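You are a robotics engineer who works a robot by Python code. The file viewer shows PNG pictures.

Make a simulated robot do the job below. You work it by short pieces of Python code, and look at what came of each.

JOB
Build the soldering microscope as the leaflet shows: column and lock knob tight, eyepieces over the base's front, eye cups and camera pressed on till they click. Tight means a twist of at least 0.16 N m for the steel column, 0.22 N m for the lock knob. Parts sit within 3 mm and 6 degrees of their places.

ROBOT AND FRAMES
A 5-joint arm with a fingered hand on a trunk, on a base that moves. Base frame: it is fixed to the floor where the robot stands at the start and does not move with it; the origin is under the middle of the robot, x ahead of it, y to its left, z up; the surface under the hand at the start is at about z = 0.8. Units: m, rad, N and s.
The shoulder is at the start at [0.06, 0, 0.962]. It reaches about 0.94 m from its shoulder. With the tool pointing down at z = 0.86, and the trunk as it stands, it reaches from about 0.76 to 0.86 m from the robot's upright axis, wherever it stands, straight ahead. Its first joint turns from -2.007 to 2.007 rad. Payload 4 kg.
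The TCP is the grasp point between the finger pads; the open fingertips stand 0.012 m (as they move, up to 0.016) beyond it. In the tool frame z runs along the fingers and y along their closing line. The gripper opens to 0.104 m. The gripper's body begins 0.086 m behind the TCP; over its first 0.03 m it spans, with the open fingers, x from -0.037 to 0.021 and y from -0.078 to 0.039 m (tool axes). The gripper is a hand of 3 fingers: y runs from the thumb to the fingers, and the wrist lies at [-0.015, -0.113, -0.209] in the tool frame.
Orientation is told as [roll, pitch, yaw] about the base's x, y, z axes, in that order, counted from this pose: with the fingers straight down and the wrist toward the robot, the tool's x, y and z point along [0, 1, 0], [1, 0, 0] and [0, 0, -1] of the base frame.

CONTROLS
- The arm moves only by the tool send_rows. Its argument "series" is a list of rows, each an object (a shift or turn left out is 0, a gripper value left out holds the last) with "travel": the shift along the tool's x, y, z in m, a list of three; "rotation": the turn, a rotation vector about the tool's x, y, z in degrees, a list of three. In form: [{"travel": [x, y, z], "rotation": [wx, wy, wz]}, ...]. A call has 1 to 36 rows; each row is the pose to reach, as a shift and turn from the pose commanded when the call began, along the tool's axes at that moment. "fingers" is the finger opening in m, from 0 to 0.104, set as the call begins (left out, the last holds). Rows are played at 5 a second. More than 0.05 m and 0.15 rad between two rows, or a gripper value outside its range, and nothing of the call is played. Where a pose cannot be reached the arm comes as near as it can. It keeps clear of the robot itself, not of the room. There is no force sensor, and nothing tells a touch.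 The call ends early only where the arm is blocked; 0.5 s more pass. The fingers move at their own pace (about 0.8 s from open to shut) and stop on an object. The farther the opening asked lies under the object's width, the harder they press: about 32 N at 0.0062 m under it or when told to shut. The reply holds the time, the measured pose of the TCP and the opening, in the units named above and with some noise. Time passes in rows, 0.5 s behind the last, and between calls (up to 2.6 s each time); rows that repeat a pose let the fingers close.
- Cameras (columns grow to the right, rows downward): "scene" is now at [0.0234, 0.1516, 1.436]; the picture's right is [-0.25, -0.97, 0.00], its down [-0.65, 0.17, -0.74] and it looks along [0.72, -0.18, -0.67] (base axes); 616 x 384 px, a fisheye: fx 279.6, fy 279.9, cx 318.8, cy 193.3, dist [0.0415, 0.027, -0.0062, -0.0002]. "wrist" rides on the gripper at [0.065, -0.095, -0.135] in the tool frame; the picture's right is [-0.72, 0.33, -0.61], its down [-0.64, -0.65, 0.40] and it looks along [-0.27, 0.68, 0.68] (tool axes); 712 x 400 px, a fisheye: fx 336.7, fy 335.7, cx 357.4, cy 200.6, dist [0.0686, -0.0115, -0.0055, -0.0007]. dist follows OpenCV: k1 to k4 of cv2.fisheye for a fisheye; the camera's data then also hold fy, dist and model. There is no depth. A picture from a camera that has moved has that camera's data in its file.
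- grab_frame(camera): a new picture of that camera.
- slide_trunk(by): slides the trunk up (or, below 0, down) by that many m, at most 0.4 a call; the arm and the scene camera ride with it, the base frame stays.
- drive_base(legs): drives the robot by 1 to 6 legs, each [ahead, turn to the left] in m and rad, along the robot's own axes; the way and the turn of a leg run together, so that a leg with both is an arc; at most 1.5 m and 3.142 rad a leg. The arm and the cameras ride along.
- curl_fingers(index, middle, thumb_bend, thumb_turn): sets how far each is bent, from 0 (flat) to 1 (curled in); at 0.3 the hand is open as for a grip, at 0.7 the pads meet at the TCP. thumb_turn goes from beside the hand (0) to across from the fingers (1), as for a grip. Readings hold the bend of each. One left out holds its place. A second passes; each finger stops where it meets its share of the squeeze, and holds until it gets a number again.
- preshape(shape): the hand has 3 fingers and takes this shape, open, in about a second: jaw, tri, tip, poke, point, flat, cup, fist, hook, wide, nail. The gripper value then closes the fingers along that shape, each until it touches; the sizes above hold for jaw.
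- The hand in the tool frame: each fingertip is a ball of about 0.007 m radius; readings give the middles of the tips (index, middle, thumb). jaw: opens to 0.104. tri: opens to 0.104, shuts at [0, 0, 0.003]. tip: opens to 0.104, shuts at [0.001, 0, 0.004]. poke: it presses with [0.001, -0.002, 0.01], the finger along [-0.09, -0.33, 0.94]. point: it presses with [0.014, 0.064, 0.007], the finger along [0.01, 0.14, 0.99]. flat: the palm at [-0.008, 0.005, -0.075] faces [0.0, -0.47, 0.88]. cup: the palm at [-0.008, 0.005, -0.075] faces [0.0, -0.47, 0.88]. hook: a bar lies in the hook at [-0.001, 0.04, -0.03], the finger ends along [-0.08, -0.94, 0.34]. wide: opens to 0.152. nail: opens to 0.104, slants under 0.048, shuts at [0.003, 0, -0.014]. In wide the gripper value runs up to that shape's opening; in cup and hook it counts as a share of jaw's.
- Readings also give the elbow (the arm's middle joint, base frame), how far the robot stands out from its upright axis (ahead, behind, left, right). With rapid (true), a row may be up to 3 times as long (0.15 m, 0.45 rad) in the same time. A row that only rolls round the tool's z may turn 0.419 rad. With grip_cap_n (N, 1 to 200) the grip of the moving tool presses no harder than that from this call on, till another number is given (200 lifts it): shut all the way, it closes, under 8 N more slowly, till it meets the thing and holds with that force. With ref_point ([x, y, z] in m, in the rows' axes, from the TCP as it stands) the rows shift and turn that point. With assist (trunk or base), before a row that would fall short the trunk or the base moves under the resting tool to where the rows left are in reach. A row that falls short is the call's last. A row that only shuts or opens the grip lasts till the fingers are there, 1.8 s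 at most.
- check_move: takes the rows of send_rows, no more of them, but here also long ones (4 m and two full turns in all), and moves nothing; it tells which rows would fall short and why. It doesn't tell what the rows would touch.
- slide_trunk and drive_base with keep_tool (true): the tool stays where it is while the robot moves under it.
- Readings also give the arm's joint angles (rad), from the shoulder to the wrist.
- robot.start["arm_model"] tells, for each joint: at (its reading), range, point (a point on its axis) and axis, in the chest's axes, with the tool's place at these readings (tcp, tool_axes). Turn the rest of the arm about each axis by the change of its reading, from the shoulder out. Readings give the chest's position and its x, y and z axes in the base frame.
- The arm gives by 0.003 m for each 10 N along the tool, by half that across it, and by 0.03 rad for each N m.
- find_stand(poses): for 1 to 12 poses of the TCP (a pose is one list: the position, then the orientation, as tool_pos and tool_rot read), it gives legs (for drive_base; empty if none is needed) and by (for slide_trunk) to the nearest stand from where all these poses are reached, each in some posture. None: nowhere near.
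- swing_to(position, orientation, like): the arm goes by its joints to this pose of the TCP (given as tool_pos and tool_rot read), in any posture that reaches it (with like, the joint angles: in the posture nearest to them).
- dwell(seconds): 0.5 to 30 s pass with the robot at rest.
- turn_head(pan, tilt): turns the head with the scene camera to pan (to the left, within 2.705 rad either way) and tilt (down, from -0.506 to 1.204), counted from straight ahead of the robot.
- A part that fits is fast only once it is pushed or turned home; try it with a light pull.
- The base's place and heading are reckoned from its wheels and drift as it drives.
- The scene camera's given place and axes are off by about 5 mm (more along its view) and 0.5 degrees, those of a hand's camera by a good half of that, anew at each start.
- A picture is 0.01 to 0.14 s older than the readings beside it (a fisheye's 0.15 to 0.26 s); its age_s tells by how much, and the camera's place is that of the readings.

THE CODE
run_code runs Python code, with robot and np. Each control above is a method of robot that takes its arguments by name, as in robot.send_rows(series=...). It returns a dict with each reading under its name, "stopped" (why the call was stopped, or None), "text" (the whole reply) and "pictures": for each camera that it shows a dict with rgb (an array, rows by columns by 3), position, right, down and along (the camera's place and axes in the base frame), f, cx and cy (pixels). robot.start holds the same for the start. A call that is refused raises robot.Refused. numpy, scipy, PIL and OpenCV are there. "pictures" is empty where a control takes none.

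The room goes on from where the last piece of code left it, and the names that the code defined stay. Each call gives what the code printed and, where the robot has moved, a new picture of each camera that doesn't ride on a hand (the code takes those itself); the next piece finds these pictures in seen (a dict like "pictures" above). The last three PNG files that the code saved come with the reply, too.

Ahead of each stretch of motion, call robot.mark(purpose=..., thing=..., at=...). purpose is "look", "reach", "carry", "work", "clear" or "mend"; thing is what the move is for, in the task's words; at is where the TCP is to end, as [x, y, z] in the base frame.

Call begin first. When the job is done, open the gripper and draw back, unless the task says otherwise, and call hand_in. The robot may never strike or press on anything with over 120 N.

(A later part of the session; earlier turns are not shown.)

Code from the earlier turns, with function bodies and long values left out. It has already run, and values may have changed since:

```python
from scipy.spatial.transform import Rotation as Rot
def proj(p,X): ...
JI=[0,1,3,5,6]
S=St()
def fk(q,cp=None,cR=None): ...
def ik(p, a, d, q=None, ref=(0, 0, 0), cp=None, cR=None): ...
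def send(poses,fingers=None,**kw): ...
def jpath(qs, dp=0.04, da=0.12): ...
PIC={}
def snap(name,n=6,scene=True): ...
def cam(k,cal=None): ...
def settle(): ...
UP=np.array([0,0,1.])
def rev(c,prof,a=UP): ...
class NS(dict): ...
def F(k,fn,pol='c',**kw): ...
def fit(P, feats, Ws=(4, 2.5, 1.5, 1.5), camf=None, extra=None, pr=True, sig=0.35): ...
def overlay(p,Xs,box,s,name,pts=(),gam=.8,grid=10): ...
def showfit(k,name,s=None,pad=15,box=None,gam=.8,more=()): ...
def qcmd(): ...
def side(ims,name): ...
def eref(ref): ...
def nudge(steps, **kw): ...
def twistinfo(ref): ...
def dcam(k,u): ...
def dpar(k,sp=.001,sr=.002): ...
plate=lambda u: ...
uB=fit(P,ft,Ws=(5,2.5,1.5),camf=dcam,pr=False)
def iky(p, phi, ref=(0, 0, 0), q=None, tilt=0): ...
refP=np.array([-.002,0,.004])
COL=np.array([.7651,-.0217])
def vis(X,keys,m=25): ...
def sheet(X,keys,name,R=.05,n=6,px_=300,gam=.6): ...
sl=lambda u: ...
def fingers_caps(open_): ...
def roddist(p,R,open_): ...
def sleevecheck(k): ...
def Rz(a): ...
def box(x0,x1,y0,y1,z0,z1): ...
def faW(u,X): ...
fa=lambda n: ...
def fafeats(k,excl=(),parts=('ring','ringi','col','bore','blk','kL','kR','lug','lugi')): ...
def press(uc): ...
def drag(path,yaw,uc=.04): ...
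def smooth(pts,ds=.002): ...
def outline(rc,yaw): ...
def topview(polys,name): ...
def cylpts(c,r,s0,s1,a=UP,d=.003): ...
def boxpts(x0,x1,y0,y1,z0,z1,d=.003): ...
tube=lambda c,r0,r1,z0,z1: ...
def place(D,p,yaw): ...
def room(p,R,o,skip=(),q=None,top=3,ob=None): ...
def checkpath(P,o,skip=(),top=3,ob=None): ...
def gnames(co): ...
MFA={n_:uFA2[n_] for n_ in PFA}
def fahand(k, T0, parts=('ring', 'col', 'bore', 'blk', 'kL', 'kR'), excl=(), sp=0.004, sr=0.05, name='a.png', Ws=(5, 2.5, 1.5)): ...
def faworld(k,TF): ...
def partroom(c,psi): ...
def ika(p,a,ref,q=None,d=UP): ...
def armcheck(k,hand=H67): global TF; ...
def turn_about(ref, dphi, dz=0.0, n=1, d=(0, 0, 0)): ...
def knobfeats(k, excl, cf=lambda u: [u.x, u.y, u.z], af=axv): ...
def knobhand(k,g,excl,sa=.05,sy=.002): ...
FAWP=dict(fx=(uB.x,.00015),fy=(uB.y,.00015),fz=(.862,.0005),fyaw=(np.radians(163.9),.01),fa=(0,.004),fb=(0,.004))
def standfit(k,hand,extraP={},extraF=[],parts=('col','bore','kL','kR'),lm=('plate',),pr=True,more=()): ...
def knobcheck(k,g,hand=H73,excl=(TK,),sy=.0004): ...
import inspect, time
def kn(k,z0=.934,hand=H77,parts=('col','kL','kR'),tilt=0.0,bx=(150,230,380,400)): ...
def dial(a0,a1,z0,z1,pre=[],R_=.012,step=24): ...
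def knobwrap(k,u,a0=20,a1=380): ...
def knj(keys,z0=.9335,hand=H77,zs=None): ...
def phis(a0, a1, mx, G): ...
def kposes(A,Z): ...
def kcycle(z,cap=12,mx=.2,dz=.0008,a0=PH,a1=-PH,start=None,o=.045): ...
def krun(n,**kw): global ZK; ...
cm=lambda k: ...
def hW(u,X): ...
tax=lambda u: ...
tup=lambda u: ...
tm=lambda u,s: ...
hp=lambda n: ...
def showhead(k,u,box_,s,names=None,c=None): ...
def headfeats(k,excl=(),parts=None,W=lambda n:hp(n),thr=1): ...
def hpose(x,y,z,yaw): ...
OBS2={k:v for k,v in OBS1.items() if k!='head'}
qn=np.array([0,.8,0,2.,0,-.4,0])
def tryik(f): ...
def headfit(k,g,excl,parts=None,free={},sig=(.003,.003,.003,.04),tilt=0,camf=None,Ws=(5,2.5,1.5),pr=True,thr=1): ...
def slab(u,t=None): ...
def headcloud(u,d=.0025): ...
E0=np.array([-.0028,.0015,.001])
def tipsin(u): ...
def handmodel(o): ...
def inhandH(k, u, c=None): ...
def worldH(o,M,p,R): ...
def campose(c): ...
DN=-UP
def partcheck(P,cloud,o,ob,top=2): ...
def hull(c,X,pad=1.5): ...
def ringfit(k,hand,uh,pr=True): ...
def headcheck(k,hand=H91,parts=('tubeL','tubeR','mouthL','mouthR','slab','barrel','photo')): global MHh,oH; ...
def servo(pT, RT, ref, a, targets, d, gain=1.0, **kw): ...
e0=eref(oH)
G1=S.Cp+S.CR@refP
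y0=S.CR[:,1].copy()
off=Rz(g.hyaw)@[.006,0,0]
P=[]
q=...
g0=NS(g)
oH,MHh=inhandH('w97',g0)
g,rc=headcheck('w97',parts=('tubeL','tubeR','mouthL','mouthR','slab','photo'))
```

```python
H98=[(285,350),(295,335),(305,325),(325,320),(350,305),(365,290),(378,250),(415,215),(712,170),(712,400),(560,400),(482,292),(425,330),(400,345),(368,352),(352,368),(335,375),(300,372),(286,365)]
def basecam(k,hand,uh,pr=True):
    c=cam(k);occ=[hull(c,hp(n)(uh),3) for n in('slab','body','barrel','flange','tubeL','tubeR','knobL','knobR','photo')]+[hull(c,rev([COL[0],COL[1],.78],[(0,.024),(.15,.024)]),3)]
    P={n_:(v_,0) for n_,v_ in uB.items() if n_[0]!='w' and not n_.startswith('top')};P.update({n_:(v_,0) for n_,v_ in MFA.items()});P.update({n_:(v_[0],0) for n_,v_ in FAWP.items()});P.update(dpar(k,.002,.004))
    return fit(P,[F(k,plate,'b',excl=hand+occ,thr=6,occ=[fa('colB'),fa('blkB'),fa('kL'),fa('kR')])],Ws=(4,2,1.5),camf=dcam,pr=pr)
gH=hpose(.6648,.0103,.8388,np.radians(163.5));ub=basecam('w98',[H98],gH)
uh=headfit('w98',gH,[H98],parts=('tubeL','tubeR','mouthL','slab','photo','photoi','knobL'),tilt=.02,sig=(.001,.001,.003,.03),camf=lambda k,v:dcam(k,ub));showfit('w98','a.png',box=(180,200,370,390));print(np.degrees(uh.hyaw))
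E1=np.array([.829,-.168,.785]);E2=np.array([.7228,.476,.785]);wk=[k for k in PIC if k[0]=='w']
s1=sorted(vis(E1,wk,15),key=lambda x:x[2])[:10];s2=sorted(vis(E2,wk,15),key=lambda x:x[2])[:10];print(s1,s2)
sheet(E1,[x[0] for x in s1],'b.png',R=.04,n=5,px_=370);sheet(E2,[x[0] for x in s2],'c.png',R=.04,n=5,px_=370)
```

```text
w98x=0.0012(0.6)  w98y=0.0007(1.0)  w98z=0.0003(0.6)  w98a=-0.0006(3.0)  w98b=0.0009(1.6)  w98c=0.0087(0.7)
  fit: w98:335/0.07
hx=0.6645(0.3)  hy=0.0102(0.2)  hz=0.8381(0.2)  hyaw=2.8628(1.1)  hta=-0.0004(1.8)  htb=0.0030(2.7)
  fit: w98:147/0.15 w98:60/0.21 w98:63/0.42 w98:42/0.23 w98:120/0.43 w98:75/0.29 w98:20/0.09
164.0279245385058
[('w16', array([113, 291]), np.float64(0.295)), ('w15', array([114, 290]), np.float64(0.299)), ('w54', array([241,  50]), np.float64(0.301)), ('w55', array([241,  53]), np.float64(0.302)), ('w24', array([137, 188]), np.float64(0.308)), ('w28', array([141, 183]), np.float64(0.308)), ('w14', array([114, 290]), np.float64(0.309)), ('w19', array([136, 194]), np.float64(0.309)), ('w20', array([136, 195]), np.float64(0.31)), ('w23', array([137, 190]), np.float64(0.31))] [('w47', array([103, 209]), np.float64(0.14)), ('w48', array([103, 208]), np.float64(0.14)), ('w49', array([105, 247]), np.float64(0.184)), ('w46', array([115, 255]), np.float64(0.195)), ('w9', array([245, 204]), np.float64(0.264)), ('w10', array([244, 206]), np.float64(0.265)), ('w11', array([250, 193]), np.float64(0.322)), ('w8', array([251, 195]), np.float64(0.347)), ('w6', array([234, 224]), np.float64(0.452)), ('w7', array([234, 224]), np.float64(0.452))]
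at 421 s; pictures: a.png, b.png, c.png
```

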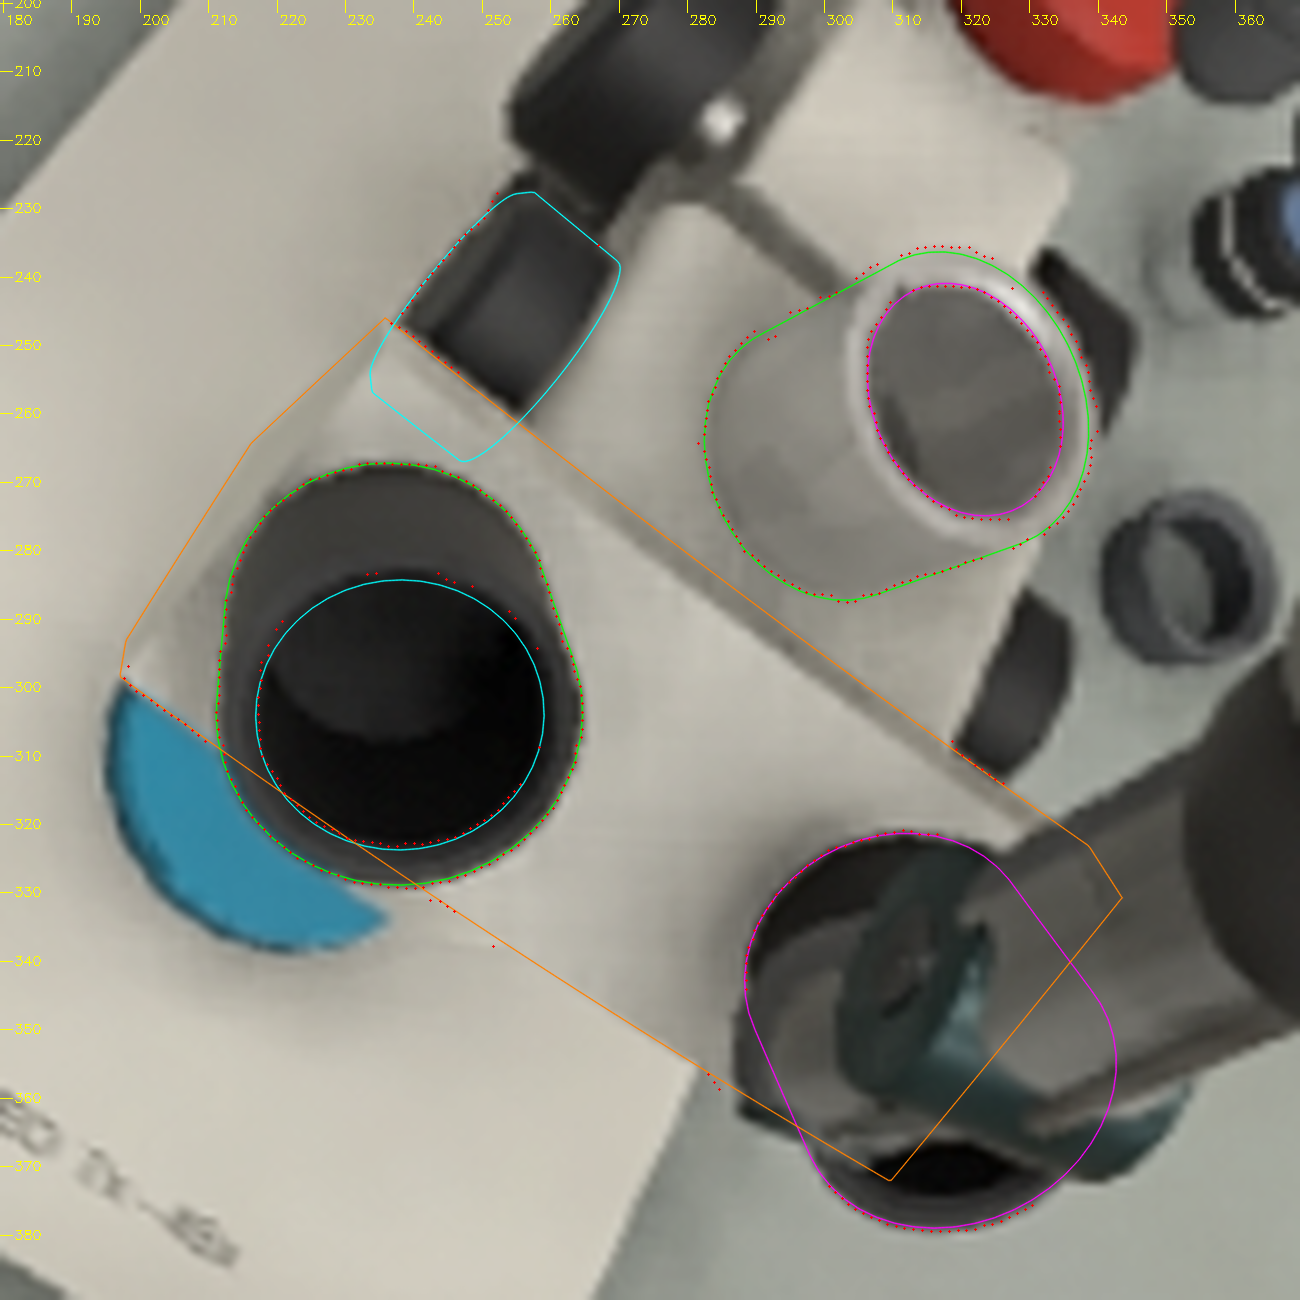

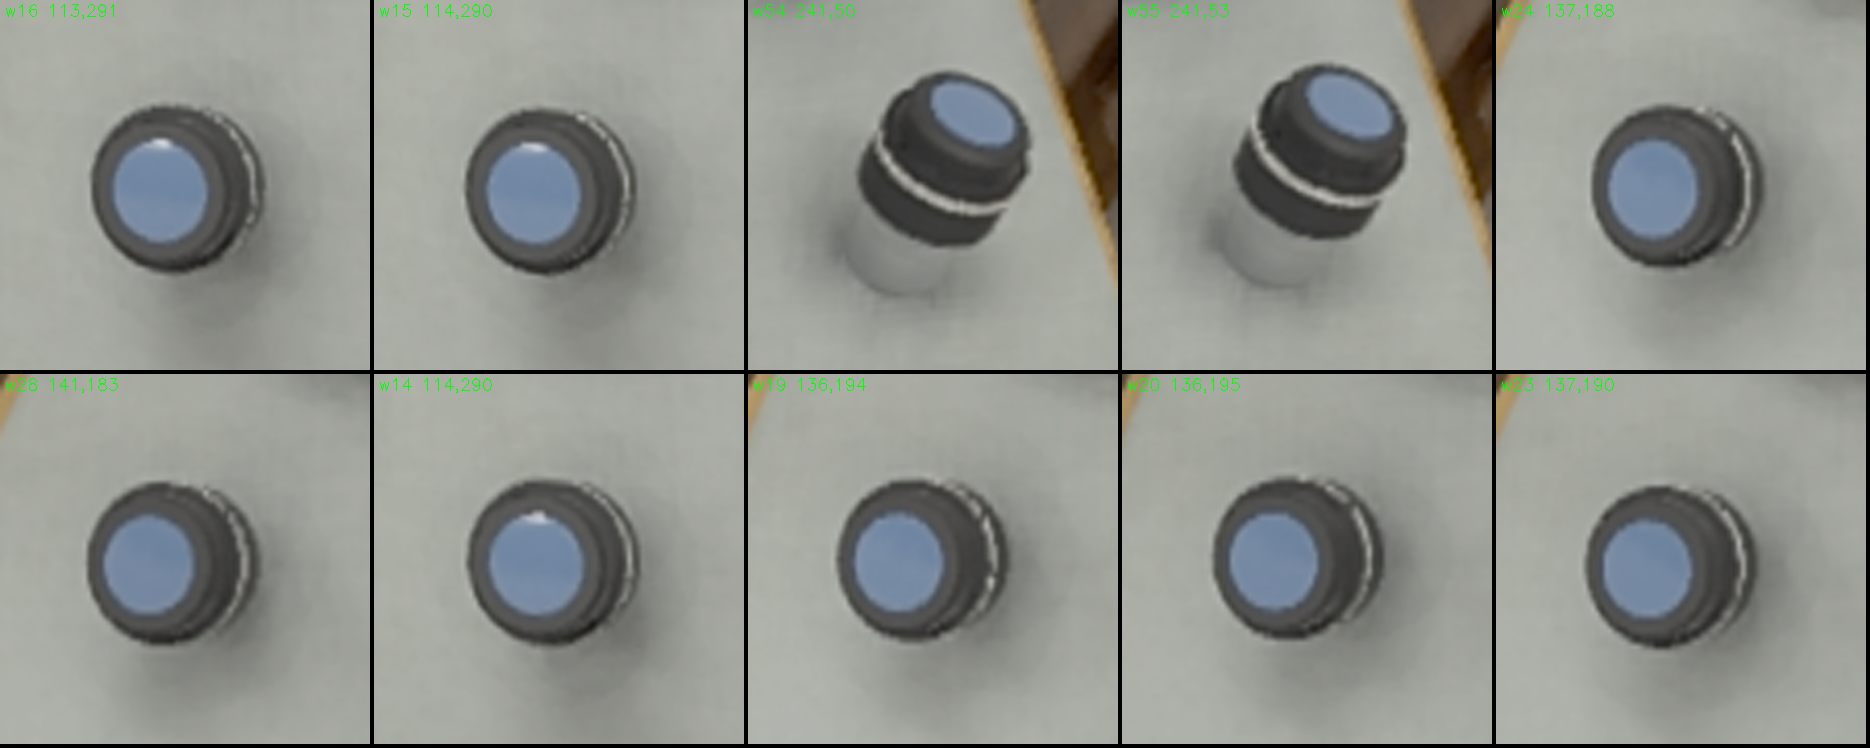

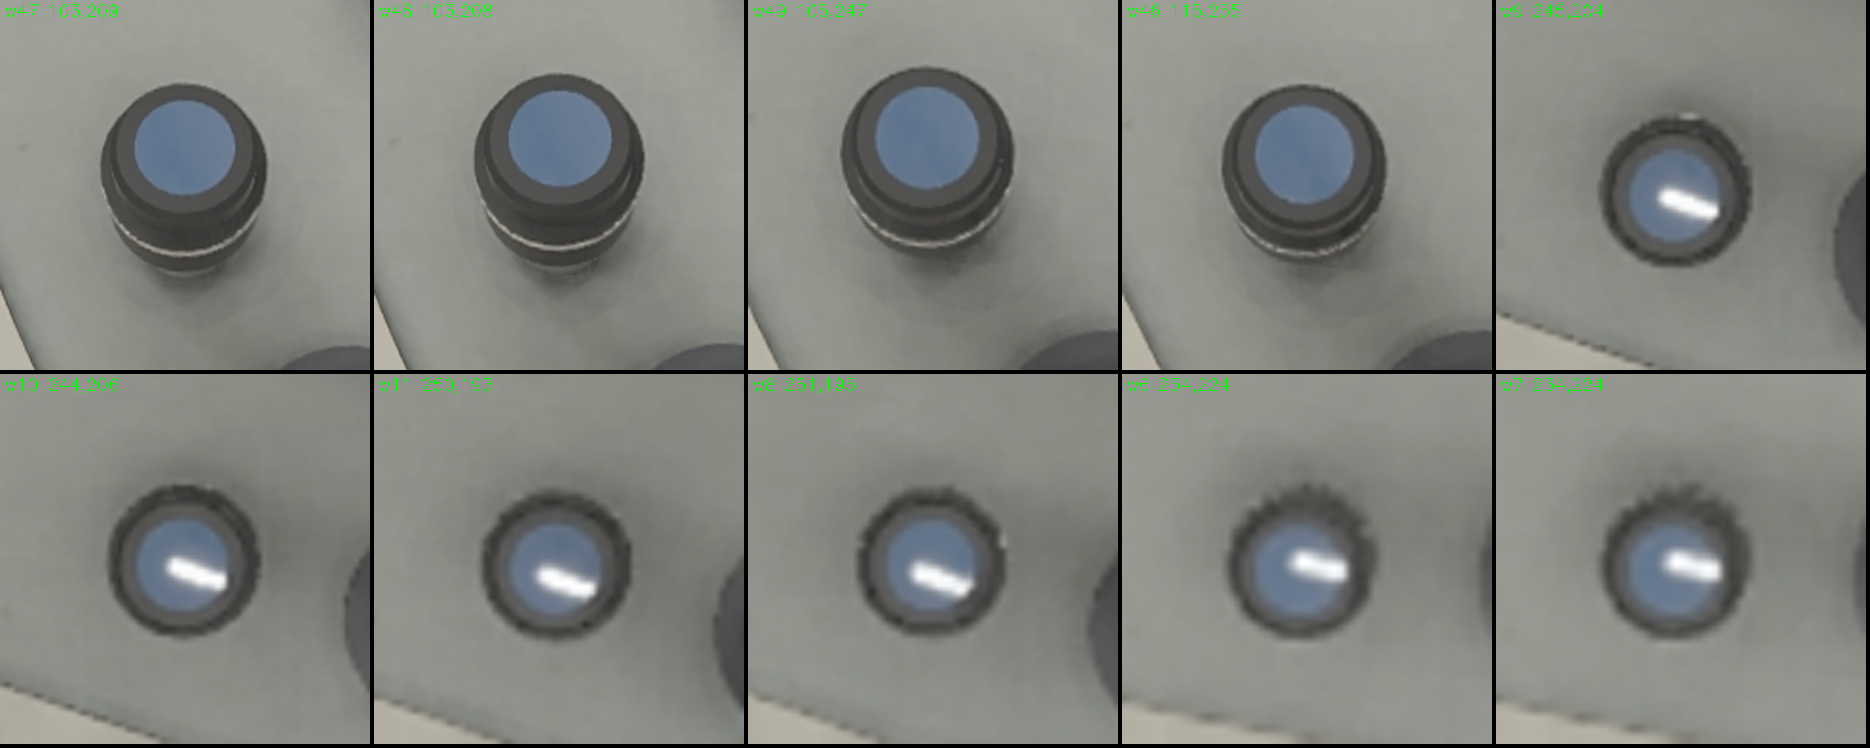

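```python
gH=hpose(.6645,.0102,.8381,np.radians(164.0))
ME=dict(eRb=.0113,eZ0=.019,eR=.015,eZ1=.039,eRn=.013,eH=.046,eRl=.009,eZw=.029,eC=.001)
def axf(u,n): a=np.array([u[n+'a'],u[n+'b'],u.get(n+'c',1.)]);return a/np.linalg.norm(a)
def org(u,n): return np.array([u[n+'x'],u[n+'y'],u[n+'z']])
EP=dict(barrel=lambda u:[(.001,u.eRb),(u.eZ0,u.eRb)],body=lambda u:[(u.eZ0,u.eR),(u.eZ1-u.eC,u.eR),(u.eZ1,u.eR-u.eC)],neck=lambda u:[(u.eZ1,u.eRn),(u.eH-u.eC,u.eRn),(u.eH,u.eRn-u.eC)],lens=lambda u:[(u.eH,u.eRl)],
  black=lambda u:[(u.eZ0,u.eR),(u.eZ1-u.eC,u.eR),(u.eZ1,u.eR-u.eC),(u.eH-u.eC,u.eRn),(u.eH,u.eRn-u.eC)],band=lambda u:[(u.eZw,u.eR),(u.eZ1-u.eC,u.eR)])
def rv(PP,part,n): return lambda u:rev(org(u,n),PP[part](u),axf(u,n))
def epfeats(k,n,excl=(),barrel=False,occ=()):
    B,N_=rv(EP,'body',n),rv(EP,'neck',n);occ=list(occ)
    ft=[F(k,B,'d',thr=8,excl=excl,occ=[N_]+occ),F(k,N_,'d',thr=8,excl=excl,occ=[B]+occ),F(k,rv(EP,'lens',n),[-.3,.2,1],thr=4,excl=excl,occ=occ)]
    if barrel: ft.append(F(k,rv(EP,'barrel',n),'c',thr=2.5,excl=excl,occ=[B]+occ,W=2))
    return ft
def ppar(n,X,s=.003,sz=0,sa=0,a=(0,0,1.)): return {n+'x':(X[0],s),n+'y':(X[1],s),n+'z':(X[2],sz),n+'a':(a[0],sa),n+'b':(a[1],sa),n+'c':(a[2],0)}
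P_={n_:(v_,.002) for n_,v_ in ME.items()};P_.update(eZw=(.029,0),eC=(.001,.0005));P_.update(ppar('A',[.829,-.168,.76]));P_.update(ppar('B',[.7228,.476,.76]))
for k in('w54','w16','w24','w48','w49','w9'): P_.update(dpar(k,.001,.002))
ft=epfeats('w54','A',barrel=True)+epfeats('w16','A')+epfeats('w24','A')+epfeats('w48','B')+epfeats('w49','B')+epfeats('w9','B')
t0=time.time();uE=fit(P_,ft,Ws=(4,2,1.5),camf=dcam);print(time.time()-t0)
side([showfit('w54',None,10,12),showfit('w48',None,6,12),showfit('w16',None,10,10)],'a.png')
```

```text
eRb=0.0104(0.2)  eZ0=0.0231(0.3)  eR=0.0157(0.0)  eZ1=0.0403(0.5)  eRn=0.0132(0.2)  eH=0.0462(0.3)  eRl=0.0090(0.0)  eC=0.0010(0.4)  Ax=0.8293(0.7)  Ay=-0.1677(0.7)  Bx=0.7227(0.6)  By=0.4763(0.6)  w54x=-0.0008(0.8)  w54y=0.0004(0.7)  w54z=0.0013(0.7)  w54a=0.0003(1.8)  w54b=-0.0007(1.8)  w54c=-0.0000(1.9)  w16x=0.0003(0.7)  w16y=0.0001(0.7)  w16z=0.0002(0.8)  w16a=-0.0002(1.8)  w16b=-0.0002(1.8)  w16c=0.0001(2.0)  w24x=0.0005(0.7)  w24y=-0.0005(0.7)  w24z=0.0006(0.8)  w24a=-0.0007(1.8)  w24b=-0.0007(1.8)  w24c=0.0000(2.0)  w48x=-0.0001(0.6)  w48y=0.0002(0.6)  w48z=0.0005(0.3)  w48a=0.0007(1.7)  w48b=0.0002(1.6)  w48c=0.0000(2.0)  w49x=-0.0001(0.6)  w49y=-0.0003(0.6)  w49z=-0.0053(0.5)  w49a=-0.0004(1.8)  w49b=-0.0009(1.8)  w49c=0.0000(2.0)  w9x=0.0002(0.7)  w9y=0.0001(0.7)  w9z=0.0009(0.7)  w9a=-0.0000(1.8)  w9b=-0.0009(1.8)  w9c=-0.0000(2.0)
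  fit: w54:68/0.15 w54:29/0.09 w54:44/0.08 w54:34/0.15 w16:69/0.10 w16:0/0.00 w16:57/0.05 w24:66/0.14 w24:0/0.00 w24:54/0.07 w48:145/0.09 w48:32/0.09 w48:125/0.07 w49:105/0.15 w49:0/0.00 w49:98/0.11 w9:112/0.17 w9:0/0.00 w9:66/0.11
30.9174485206604
at 421 s; pictures: a.png
```

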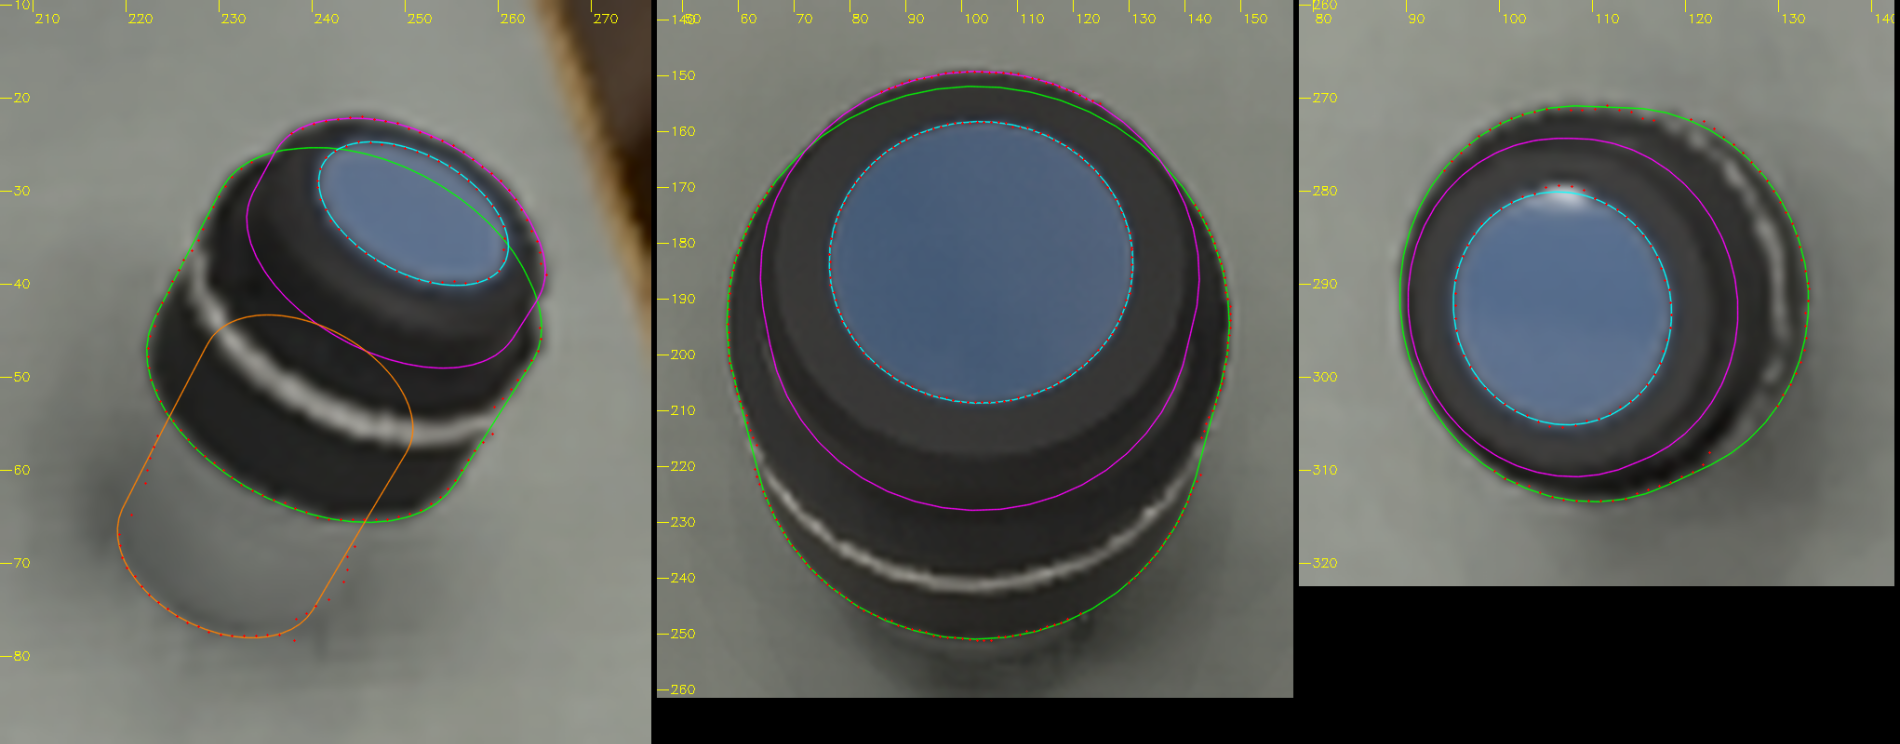

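```python
ME={n_:float(uE[n_]) for n_ in ME};ME.update(eRb=.0113,eZ0=.0225)
OFF=np.array([-.0008,-.0005,0]);gR=hpose(*(np.array([.6645,.0102,.8381])+OFF),np.radians(163.5))   # head in the robot's frame
dT=-(Rz(gR.hyaw)@tax(gR));OBS3={**OBS2,**headcloud(gR)}
for ph in(-8,-4,0,4,8):
    qg=iky([.8293,-.1677,.792],np.radians(ph),refP,qn);a=fk(qg)[1].T@DN
    for s,n_ in((-1,'L'),(1,'R')):
        for r7 in(2.9,-2.9):
            q,msg=tryik(lambda:ika(hW(gR,tm(gR,s))-dT*.02,a,refP,np.array([.3,.6,0,2.4,0,.1,r7]),dT))
            if not msg: print(ph,n_,q[JI].round(2),room(*fk(q),.05,(),q,3,OBS3))
```

```text
-8 L [ 0.23  0.69  2.42  0.07 -2.93] tubes-thumb 19.2 | slab-middle 38.9 | photo-thumb 39.0
0 R [0.47 0.69 2.42 0.07 2.96] tubes-thumb 19.1 | slab-index 39.8 | photo-thumb 41.8
4 R [0.48 0.69 2.42 0.07 2.87] tubes-thumb 19.0 | slab-index 39.2 | photo-thumb 40.8
8 L [0.27 0.69 2.43 0.07 2.99] tubes-thumb 18.9 | slab-index 38.6 | photo-thumb 42.2
8 R [0.49 0.69 2.41 0.08 2.78] tubes-thumb 18.9 | slab-index 38.7 | photo-thumb 39.8
at 421 s; pictures: none, as the robot has not moved
```

```python
for nm,G in(('ep1',[.8293,-.1677,.792]),('cup1',[.755,-.172,.771])):
  for ph in(-12,-6,0,5,12):
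    q=iky(G,np.radians(ph),refP,qn);print(nm,ph,room(*fk(q),.05,(),q,4,OBS3),(fk(q)[0]+fk(q)[1]@[.065,-.095,-.135]).round(3))
ks=[k for k in PIC if k[0]=='s'];ims=[]
for k in('s98','s86','s87','s56','s58','s46','s12','s0','s2'):
    c=cam(k)
    if 'tp' not in c: continue
    X=c['tp']+c['tR']@[.065,-.095,-.135];uv=proj(c,X)[0].astype(int)
    if 30<uv[0]<586 and 30<uv[1]<354:
        sp=X+.024*Rot.random(300,random_state=0).apply([1,0,0]);ims.append(overlay(c,[sp],(uv[0]-30,uv[1]-30,uv[0]+30,uv[1]+30),7,None,gam=.6))
side(ims[:4],'a.png');side(ims[4:],'b.png')
```

```text
ep1 -12 knob-cam 12.0 | collar-cam 20.8 | bench-middle 23.6 | base-thumb 27.7 [ 0.793 -0.068  0.939]
ep1 -6 knob-cam 5.6 | collar-cam 14.1 | column-cam 22.3 | bench-middle 24.3 [ 0.789 -0.064  0.935]
ep1 0 knob-cam -1.1 | collar-cam 6.5 | column-cam 14.8 | bench-index 24.7 [ 0.784 -0.06   0.93 ]
ep1 5 knob-cam -6.1 | collar-cam -0.2 | column-cam 8.0 | block-cam 19.9 [ 0.778 -0.056  0.925]
ep1 12 knob-cam -11.9 | collar-cam -9.6 | column-cam -1.1 | block-cam 8.0 [ 0.768 -0.053  0.918]
cup1 -12 knobs-cam -2.4 | bench-middle 2.6 | block-cam 14.2 | collar-cam 17.6 [ 0.726 -0.069  0.918]
cup1 -6 knobs-cam -8.6 | bench-middle 3.3 | block-cam 10.1 | collar-cam 15.7 [ 0.723 -0.065  0.914]
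cup1 0 knobs-cam -14.2 | bench-index 3.7 | block-cam 6.9 | collar-cam 16.1 [ 0.718 -0.06   0.909]
cup1 5 knobs-cam -17.1 | bench-index 3.2 | block-cam 5.1 | hknobs-cam 16.9 [ 0.712 -0.057  0.904]
cup1 12 knobs-cam -18.7 | bench-index 2.5 | block-cam 3.4 | hknobs-cam 8.1 [ 0.703 -0.053  0.897]
at 421 s; pictures: a.png, b.png
```

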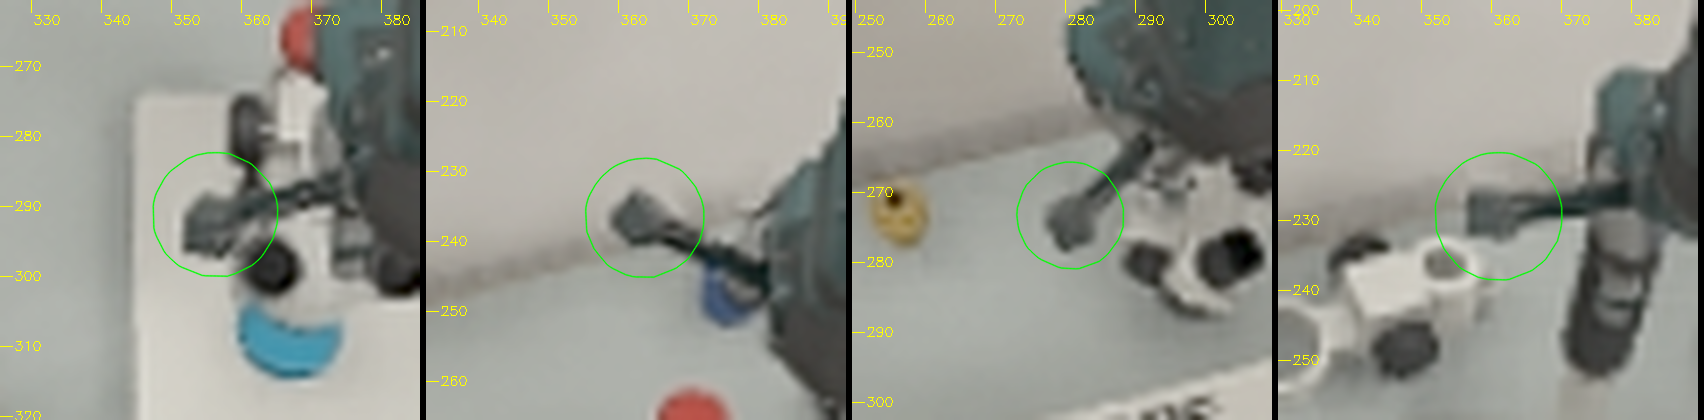

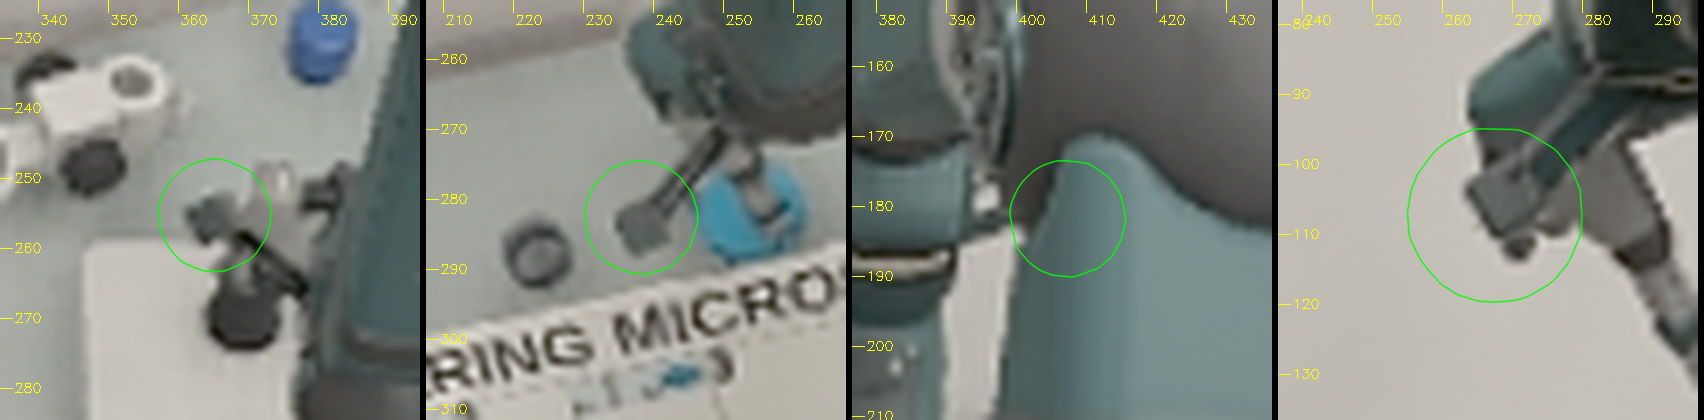

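```python
_hm=handmodel
def handmodel(o):
    N,X,r=_hm(o);r=r.copy();I=[i for i,n in enumerate(N) if n=='cam'];r[I[0]]=.016;r[I[1:]]=.009;return N,X,r
def epcloud(X,a=UP): return np.vstack([cylpts(X,.0113,0,.0225,a),cylpts(X,.0157,.0225,.04,a),cylpts(X,.0132,.04,.046,a)])
PE1=np.array([.8293,-.1677,.76]);PE2=np.array([.7227,.4763,.76])
OBS3.update(ep1=epcloud(PE1),ep2=epcloud(PE2),cup1=cylpts([.755,-.172,.76],.017,0,.02),cup2=cylpts([.82,.53,.76],.017,0,.02),adapter=cylpts([.917,.405,.76],.016,0,.042),holder=cylpts([.7335,.4097,.76],.028,0,.025))
G=PE1+[0,0,.032]-E0;q0=qcmd()
qs=[q0,iky([.72,-.06,.995],np.radians(-2),refP,q0),iky([.81,-.165,.93],np.radians(-10),refP,q0),iky(G+[0,-.001,.036],np.radians(-10),refP,q0)]
P=jpath(qs,dp=.04);checkpath(P,.055,ob=OBS3)
```

```text
[ 0.671 -0.002  0.989] tubes-thumb 28.4 | photo-index 29.1 | slab-thumb 42.3
[ 0.694 -0.031  0.991] photo-thumb 30.0 | tubes-thumb 42.0 | slab-thumb 46.8
[ 0.719 -0.057  0.998] photo-thumb 46.1 | body-thumb 62.3 | knob-index 64.6
[ 0.745 -0.083  1.004] photo-thumb 72.5 | knob-thumb 77.4 | body-thumb 80.5
[ 0.767 -0.11   0.996] knob-thumb 75.4 | knobs-thumb 89.2 | collar-thumb 90.9
[ 0.785 -0.135  0.975] knob-thumb 77.0 | collar-thumb 87.8 | knobs-thumb 89.2
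[ 0.801 -0.155  0.949] knob-thumb 84.9 | collar-thumb 89.8 | knobs-thumb 92.7
[ 0.82  -0.17   0.921] knob-thumb 91.1 | collar-thumb 94.1 | knobs-thumb 98.1
[ 0.83  -0.175  0.886] ep1-thumb 70.4 | knob-cam 89.3 | collar-thumb 95.6
[ 0.833 -0.172  0.849] ep1-thumb 35.0 | knob-cam 57.1 | base-thumb 68.8
[ 0.833 -0.169  0.831] ep1-thumb 20.4 | knob-cam 41.1 | base-thumb 51.9
at 421 s; pictures: none, as the robot has not moved
```

```python
robot.mark(purpose='reach',thing='eyepiece',at=G.tolist())
r=send(P,fingers=.055);settle();snap('99');twistinfo(refP)
```

```text
t 423.4 stop None pos [0.8302, -0.1677, 0.8327] rpy [0.112, 0.005, -0.723] open 0.0552 bend [0.49, 0.49, 0.48, 1.0] q [0.585, 1.328, 0.0, 1.496, 0.0, -0.332, 0.188] chest [0.2537, 0.1414, 1.3187] xyh [0.2531, 0.1411, 0.014]
  err mm [-2.9  1.3  1.5] deg [ 0.35  0.07 -0.34]
ref [ 0.8292 -0.1679  0.828 ] err mm [-2.9  2.3  1. ] rot err mrad [ 7.2  0.1 -5. ] dq7 0.0095
t 423.9 bend [0.49, 0.49, 0.48, 1.0] open 0.0552 tips [[0.0062, 0.0338, 0.0046], [-0.0111, 0.0329, 0.0043], [-0.0004, -0.036, 0.0026]] h [ 0.0242  0.0237 -0.0303] v [ 0.024   0.0232 -0.0196]
at 424 s; pictures: scene, w.png
```

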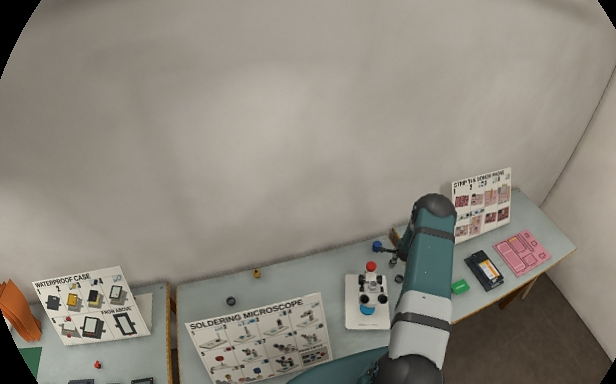

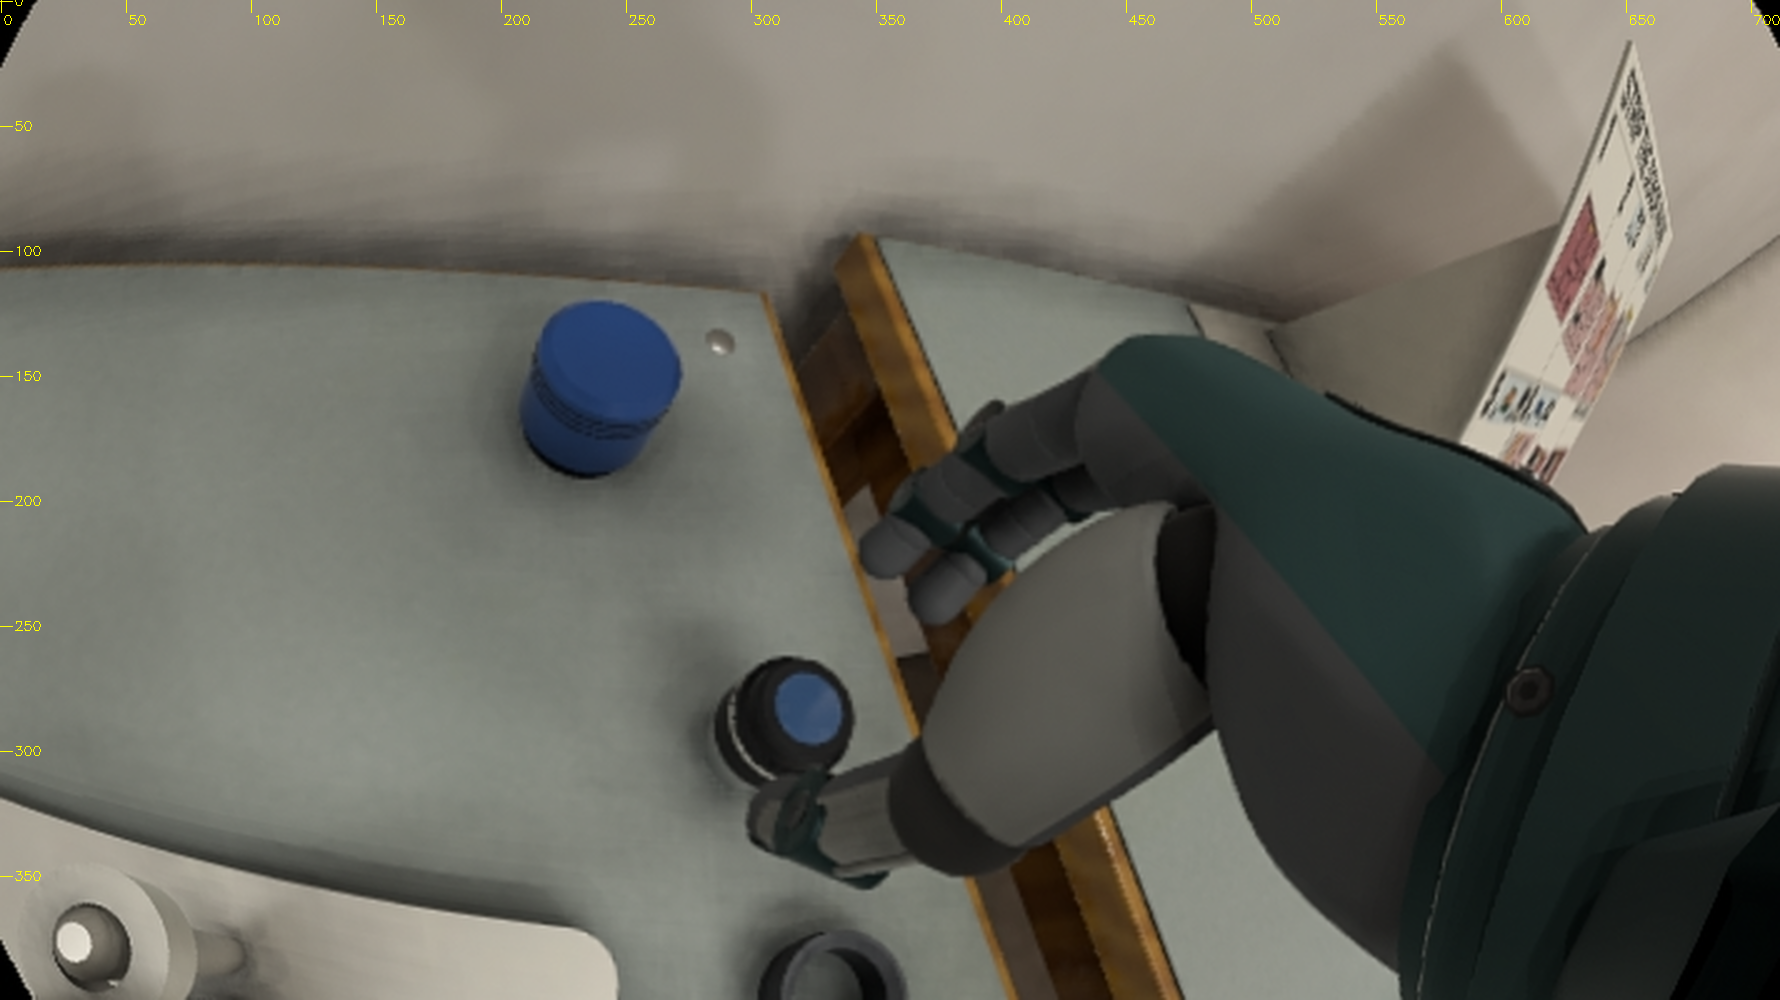

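```python
T55=[(296,322),(303,311),(322,304),(335,305),(356,300),(368,290),(372,260),(400,225),(470,195),(712,170),(712,400),(560,400),(480,300),(400,352),(355,358),(320,352),(298,340)]
def fixed(M): return {n_:(v_,0) for n_,v_ in M.items()}
def epfit(k,X,excl,a=(0,0,1.),sz=.001,sa=0,camf=None,barrel=False,name='a.png',s=.003,Ws=(5,2.5,1.5)):
    P=fixed(ME);P.update(ppar('A',X,s,sz,sa,a));u=fit(P,epfeats(k,'A',excl,barrel),Ws=Ws,camf=camf)
    if name: showfit(k,name,10,15)
    return org(u,'A'),axf(u,'A')
X,a=epfit('w99',PE1,[T55]);pT,RT=campose(cam('w99'));d=X+[0,0,.032]-(pT+RT@refP);print(X,d)
r=nudge([d*[s,s*.7,sz]+[0,0,0] for s,sz in((.7,.2),(1,.5),(1,.8),(1,.95),(1,1))],ref=refP);settle();snap('100',scene=False)
X,a=epfit('w100',X,[T55],name='b.png');pT,RT=campose(cam('w100'));print('grip point in tool',(X+[0,0,.032]-pT)@RT)
```

```text
Ax=0.8296(0.1)  Ay=-0.1676(0.2)  Az=0.7584(0.4)
  fit: w99:63/0.16 w99:17/0.22 w99:71/0.16
[ 0.8296 -0.1676  0.7584] [ 0.0003  0.0003 -0.0376]
t 425.3 stop None pos [0.8297, -0.1654, 0.7932] rpy [0.111, 0.005, -0.716] open 0.0552 bend [0.49, 0.49, 0.48, 1.0] q [0.583, 1.436, 0.0, 1.4, 0.0, -0.344, 0.183] chest [0.2538, 0.1415, 1.3187] xyh [0.2531, 0.1411, 0.014]
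  err mm [-3.7  3.4 -0.4] deg [0.31 0.11 0.03]
Ax=0.8287(0.1)  Ay=-0.1684(0.2)  Az=0.7584(0.3)
  fit: w100:101/0.17 w100:15/0.17 w100:67/0.18
grip point in tool [-0.0026  0.0017  0.0031]
at 426 s; pictures: scene, a.png, w.png, b.png
```

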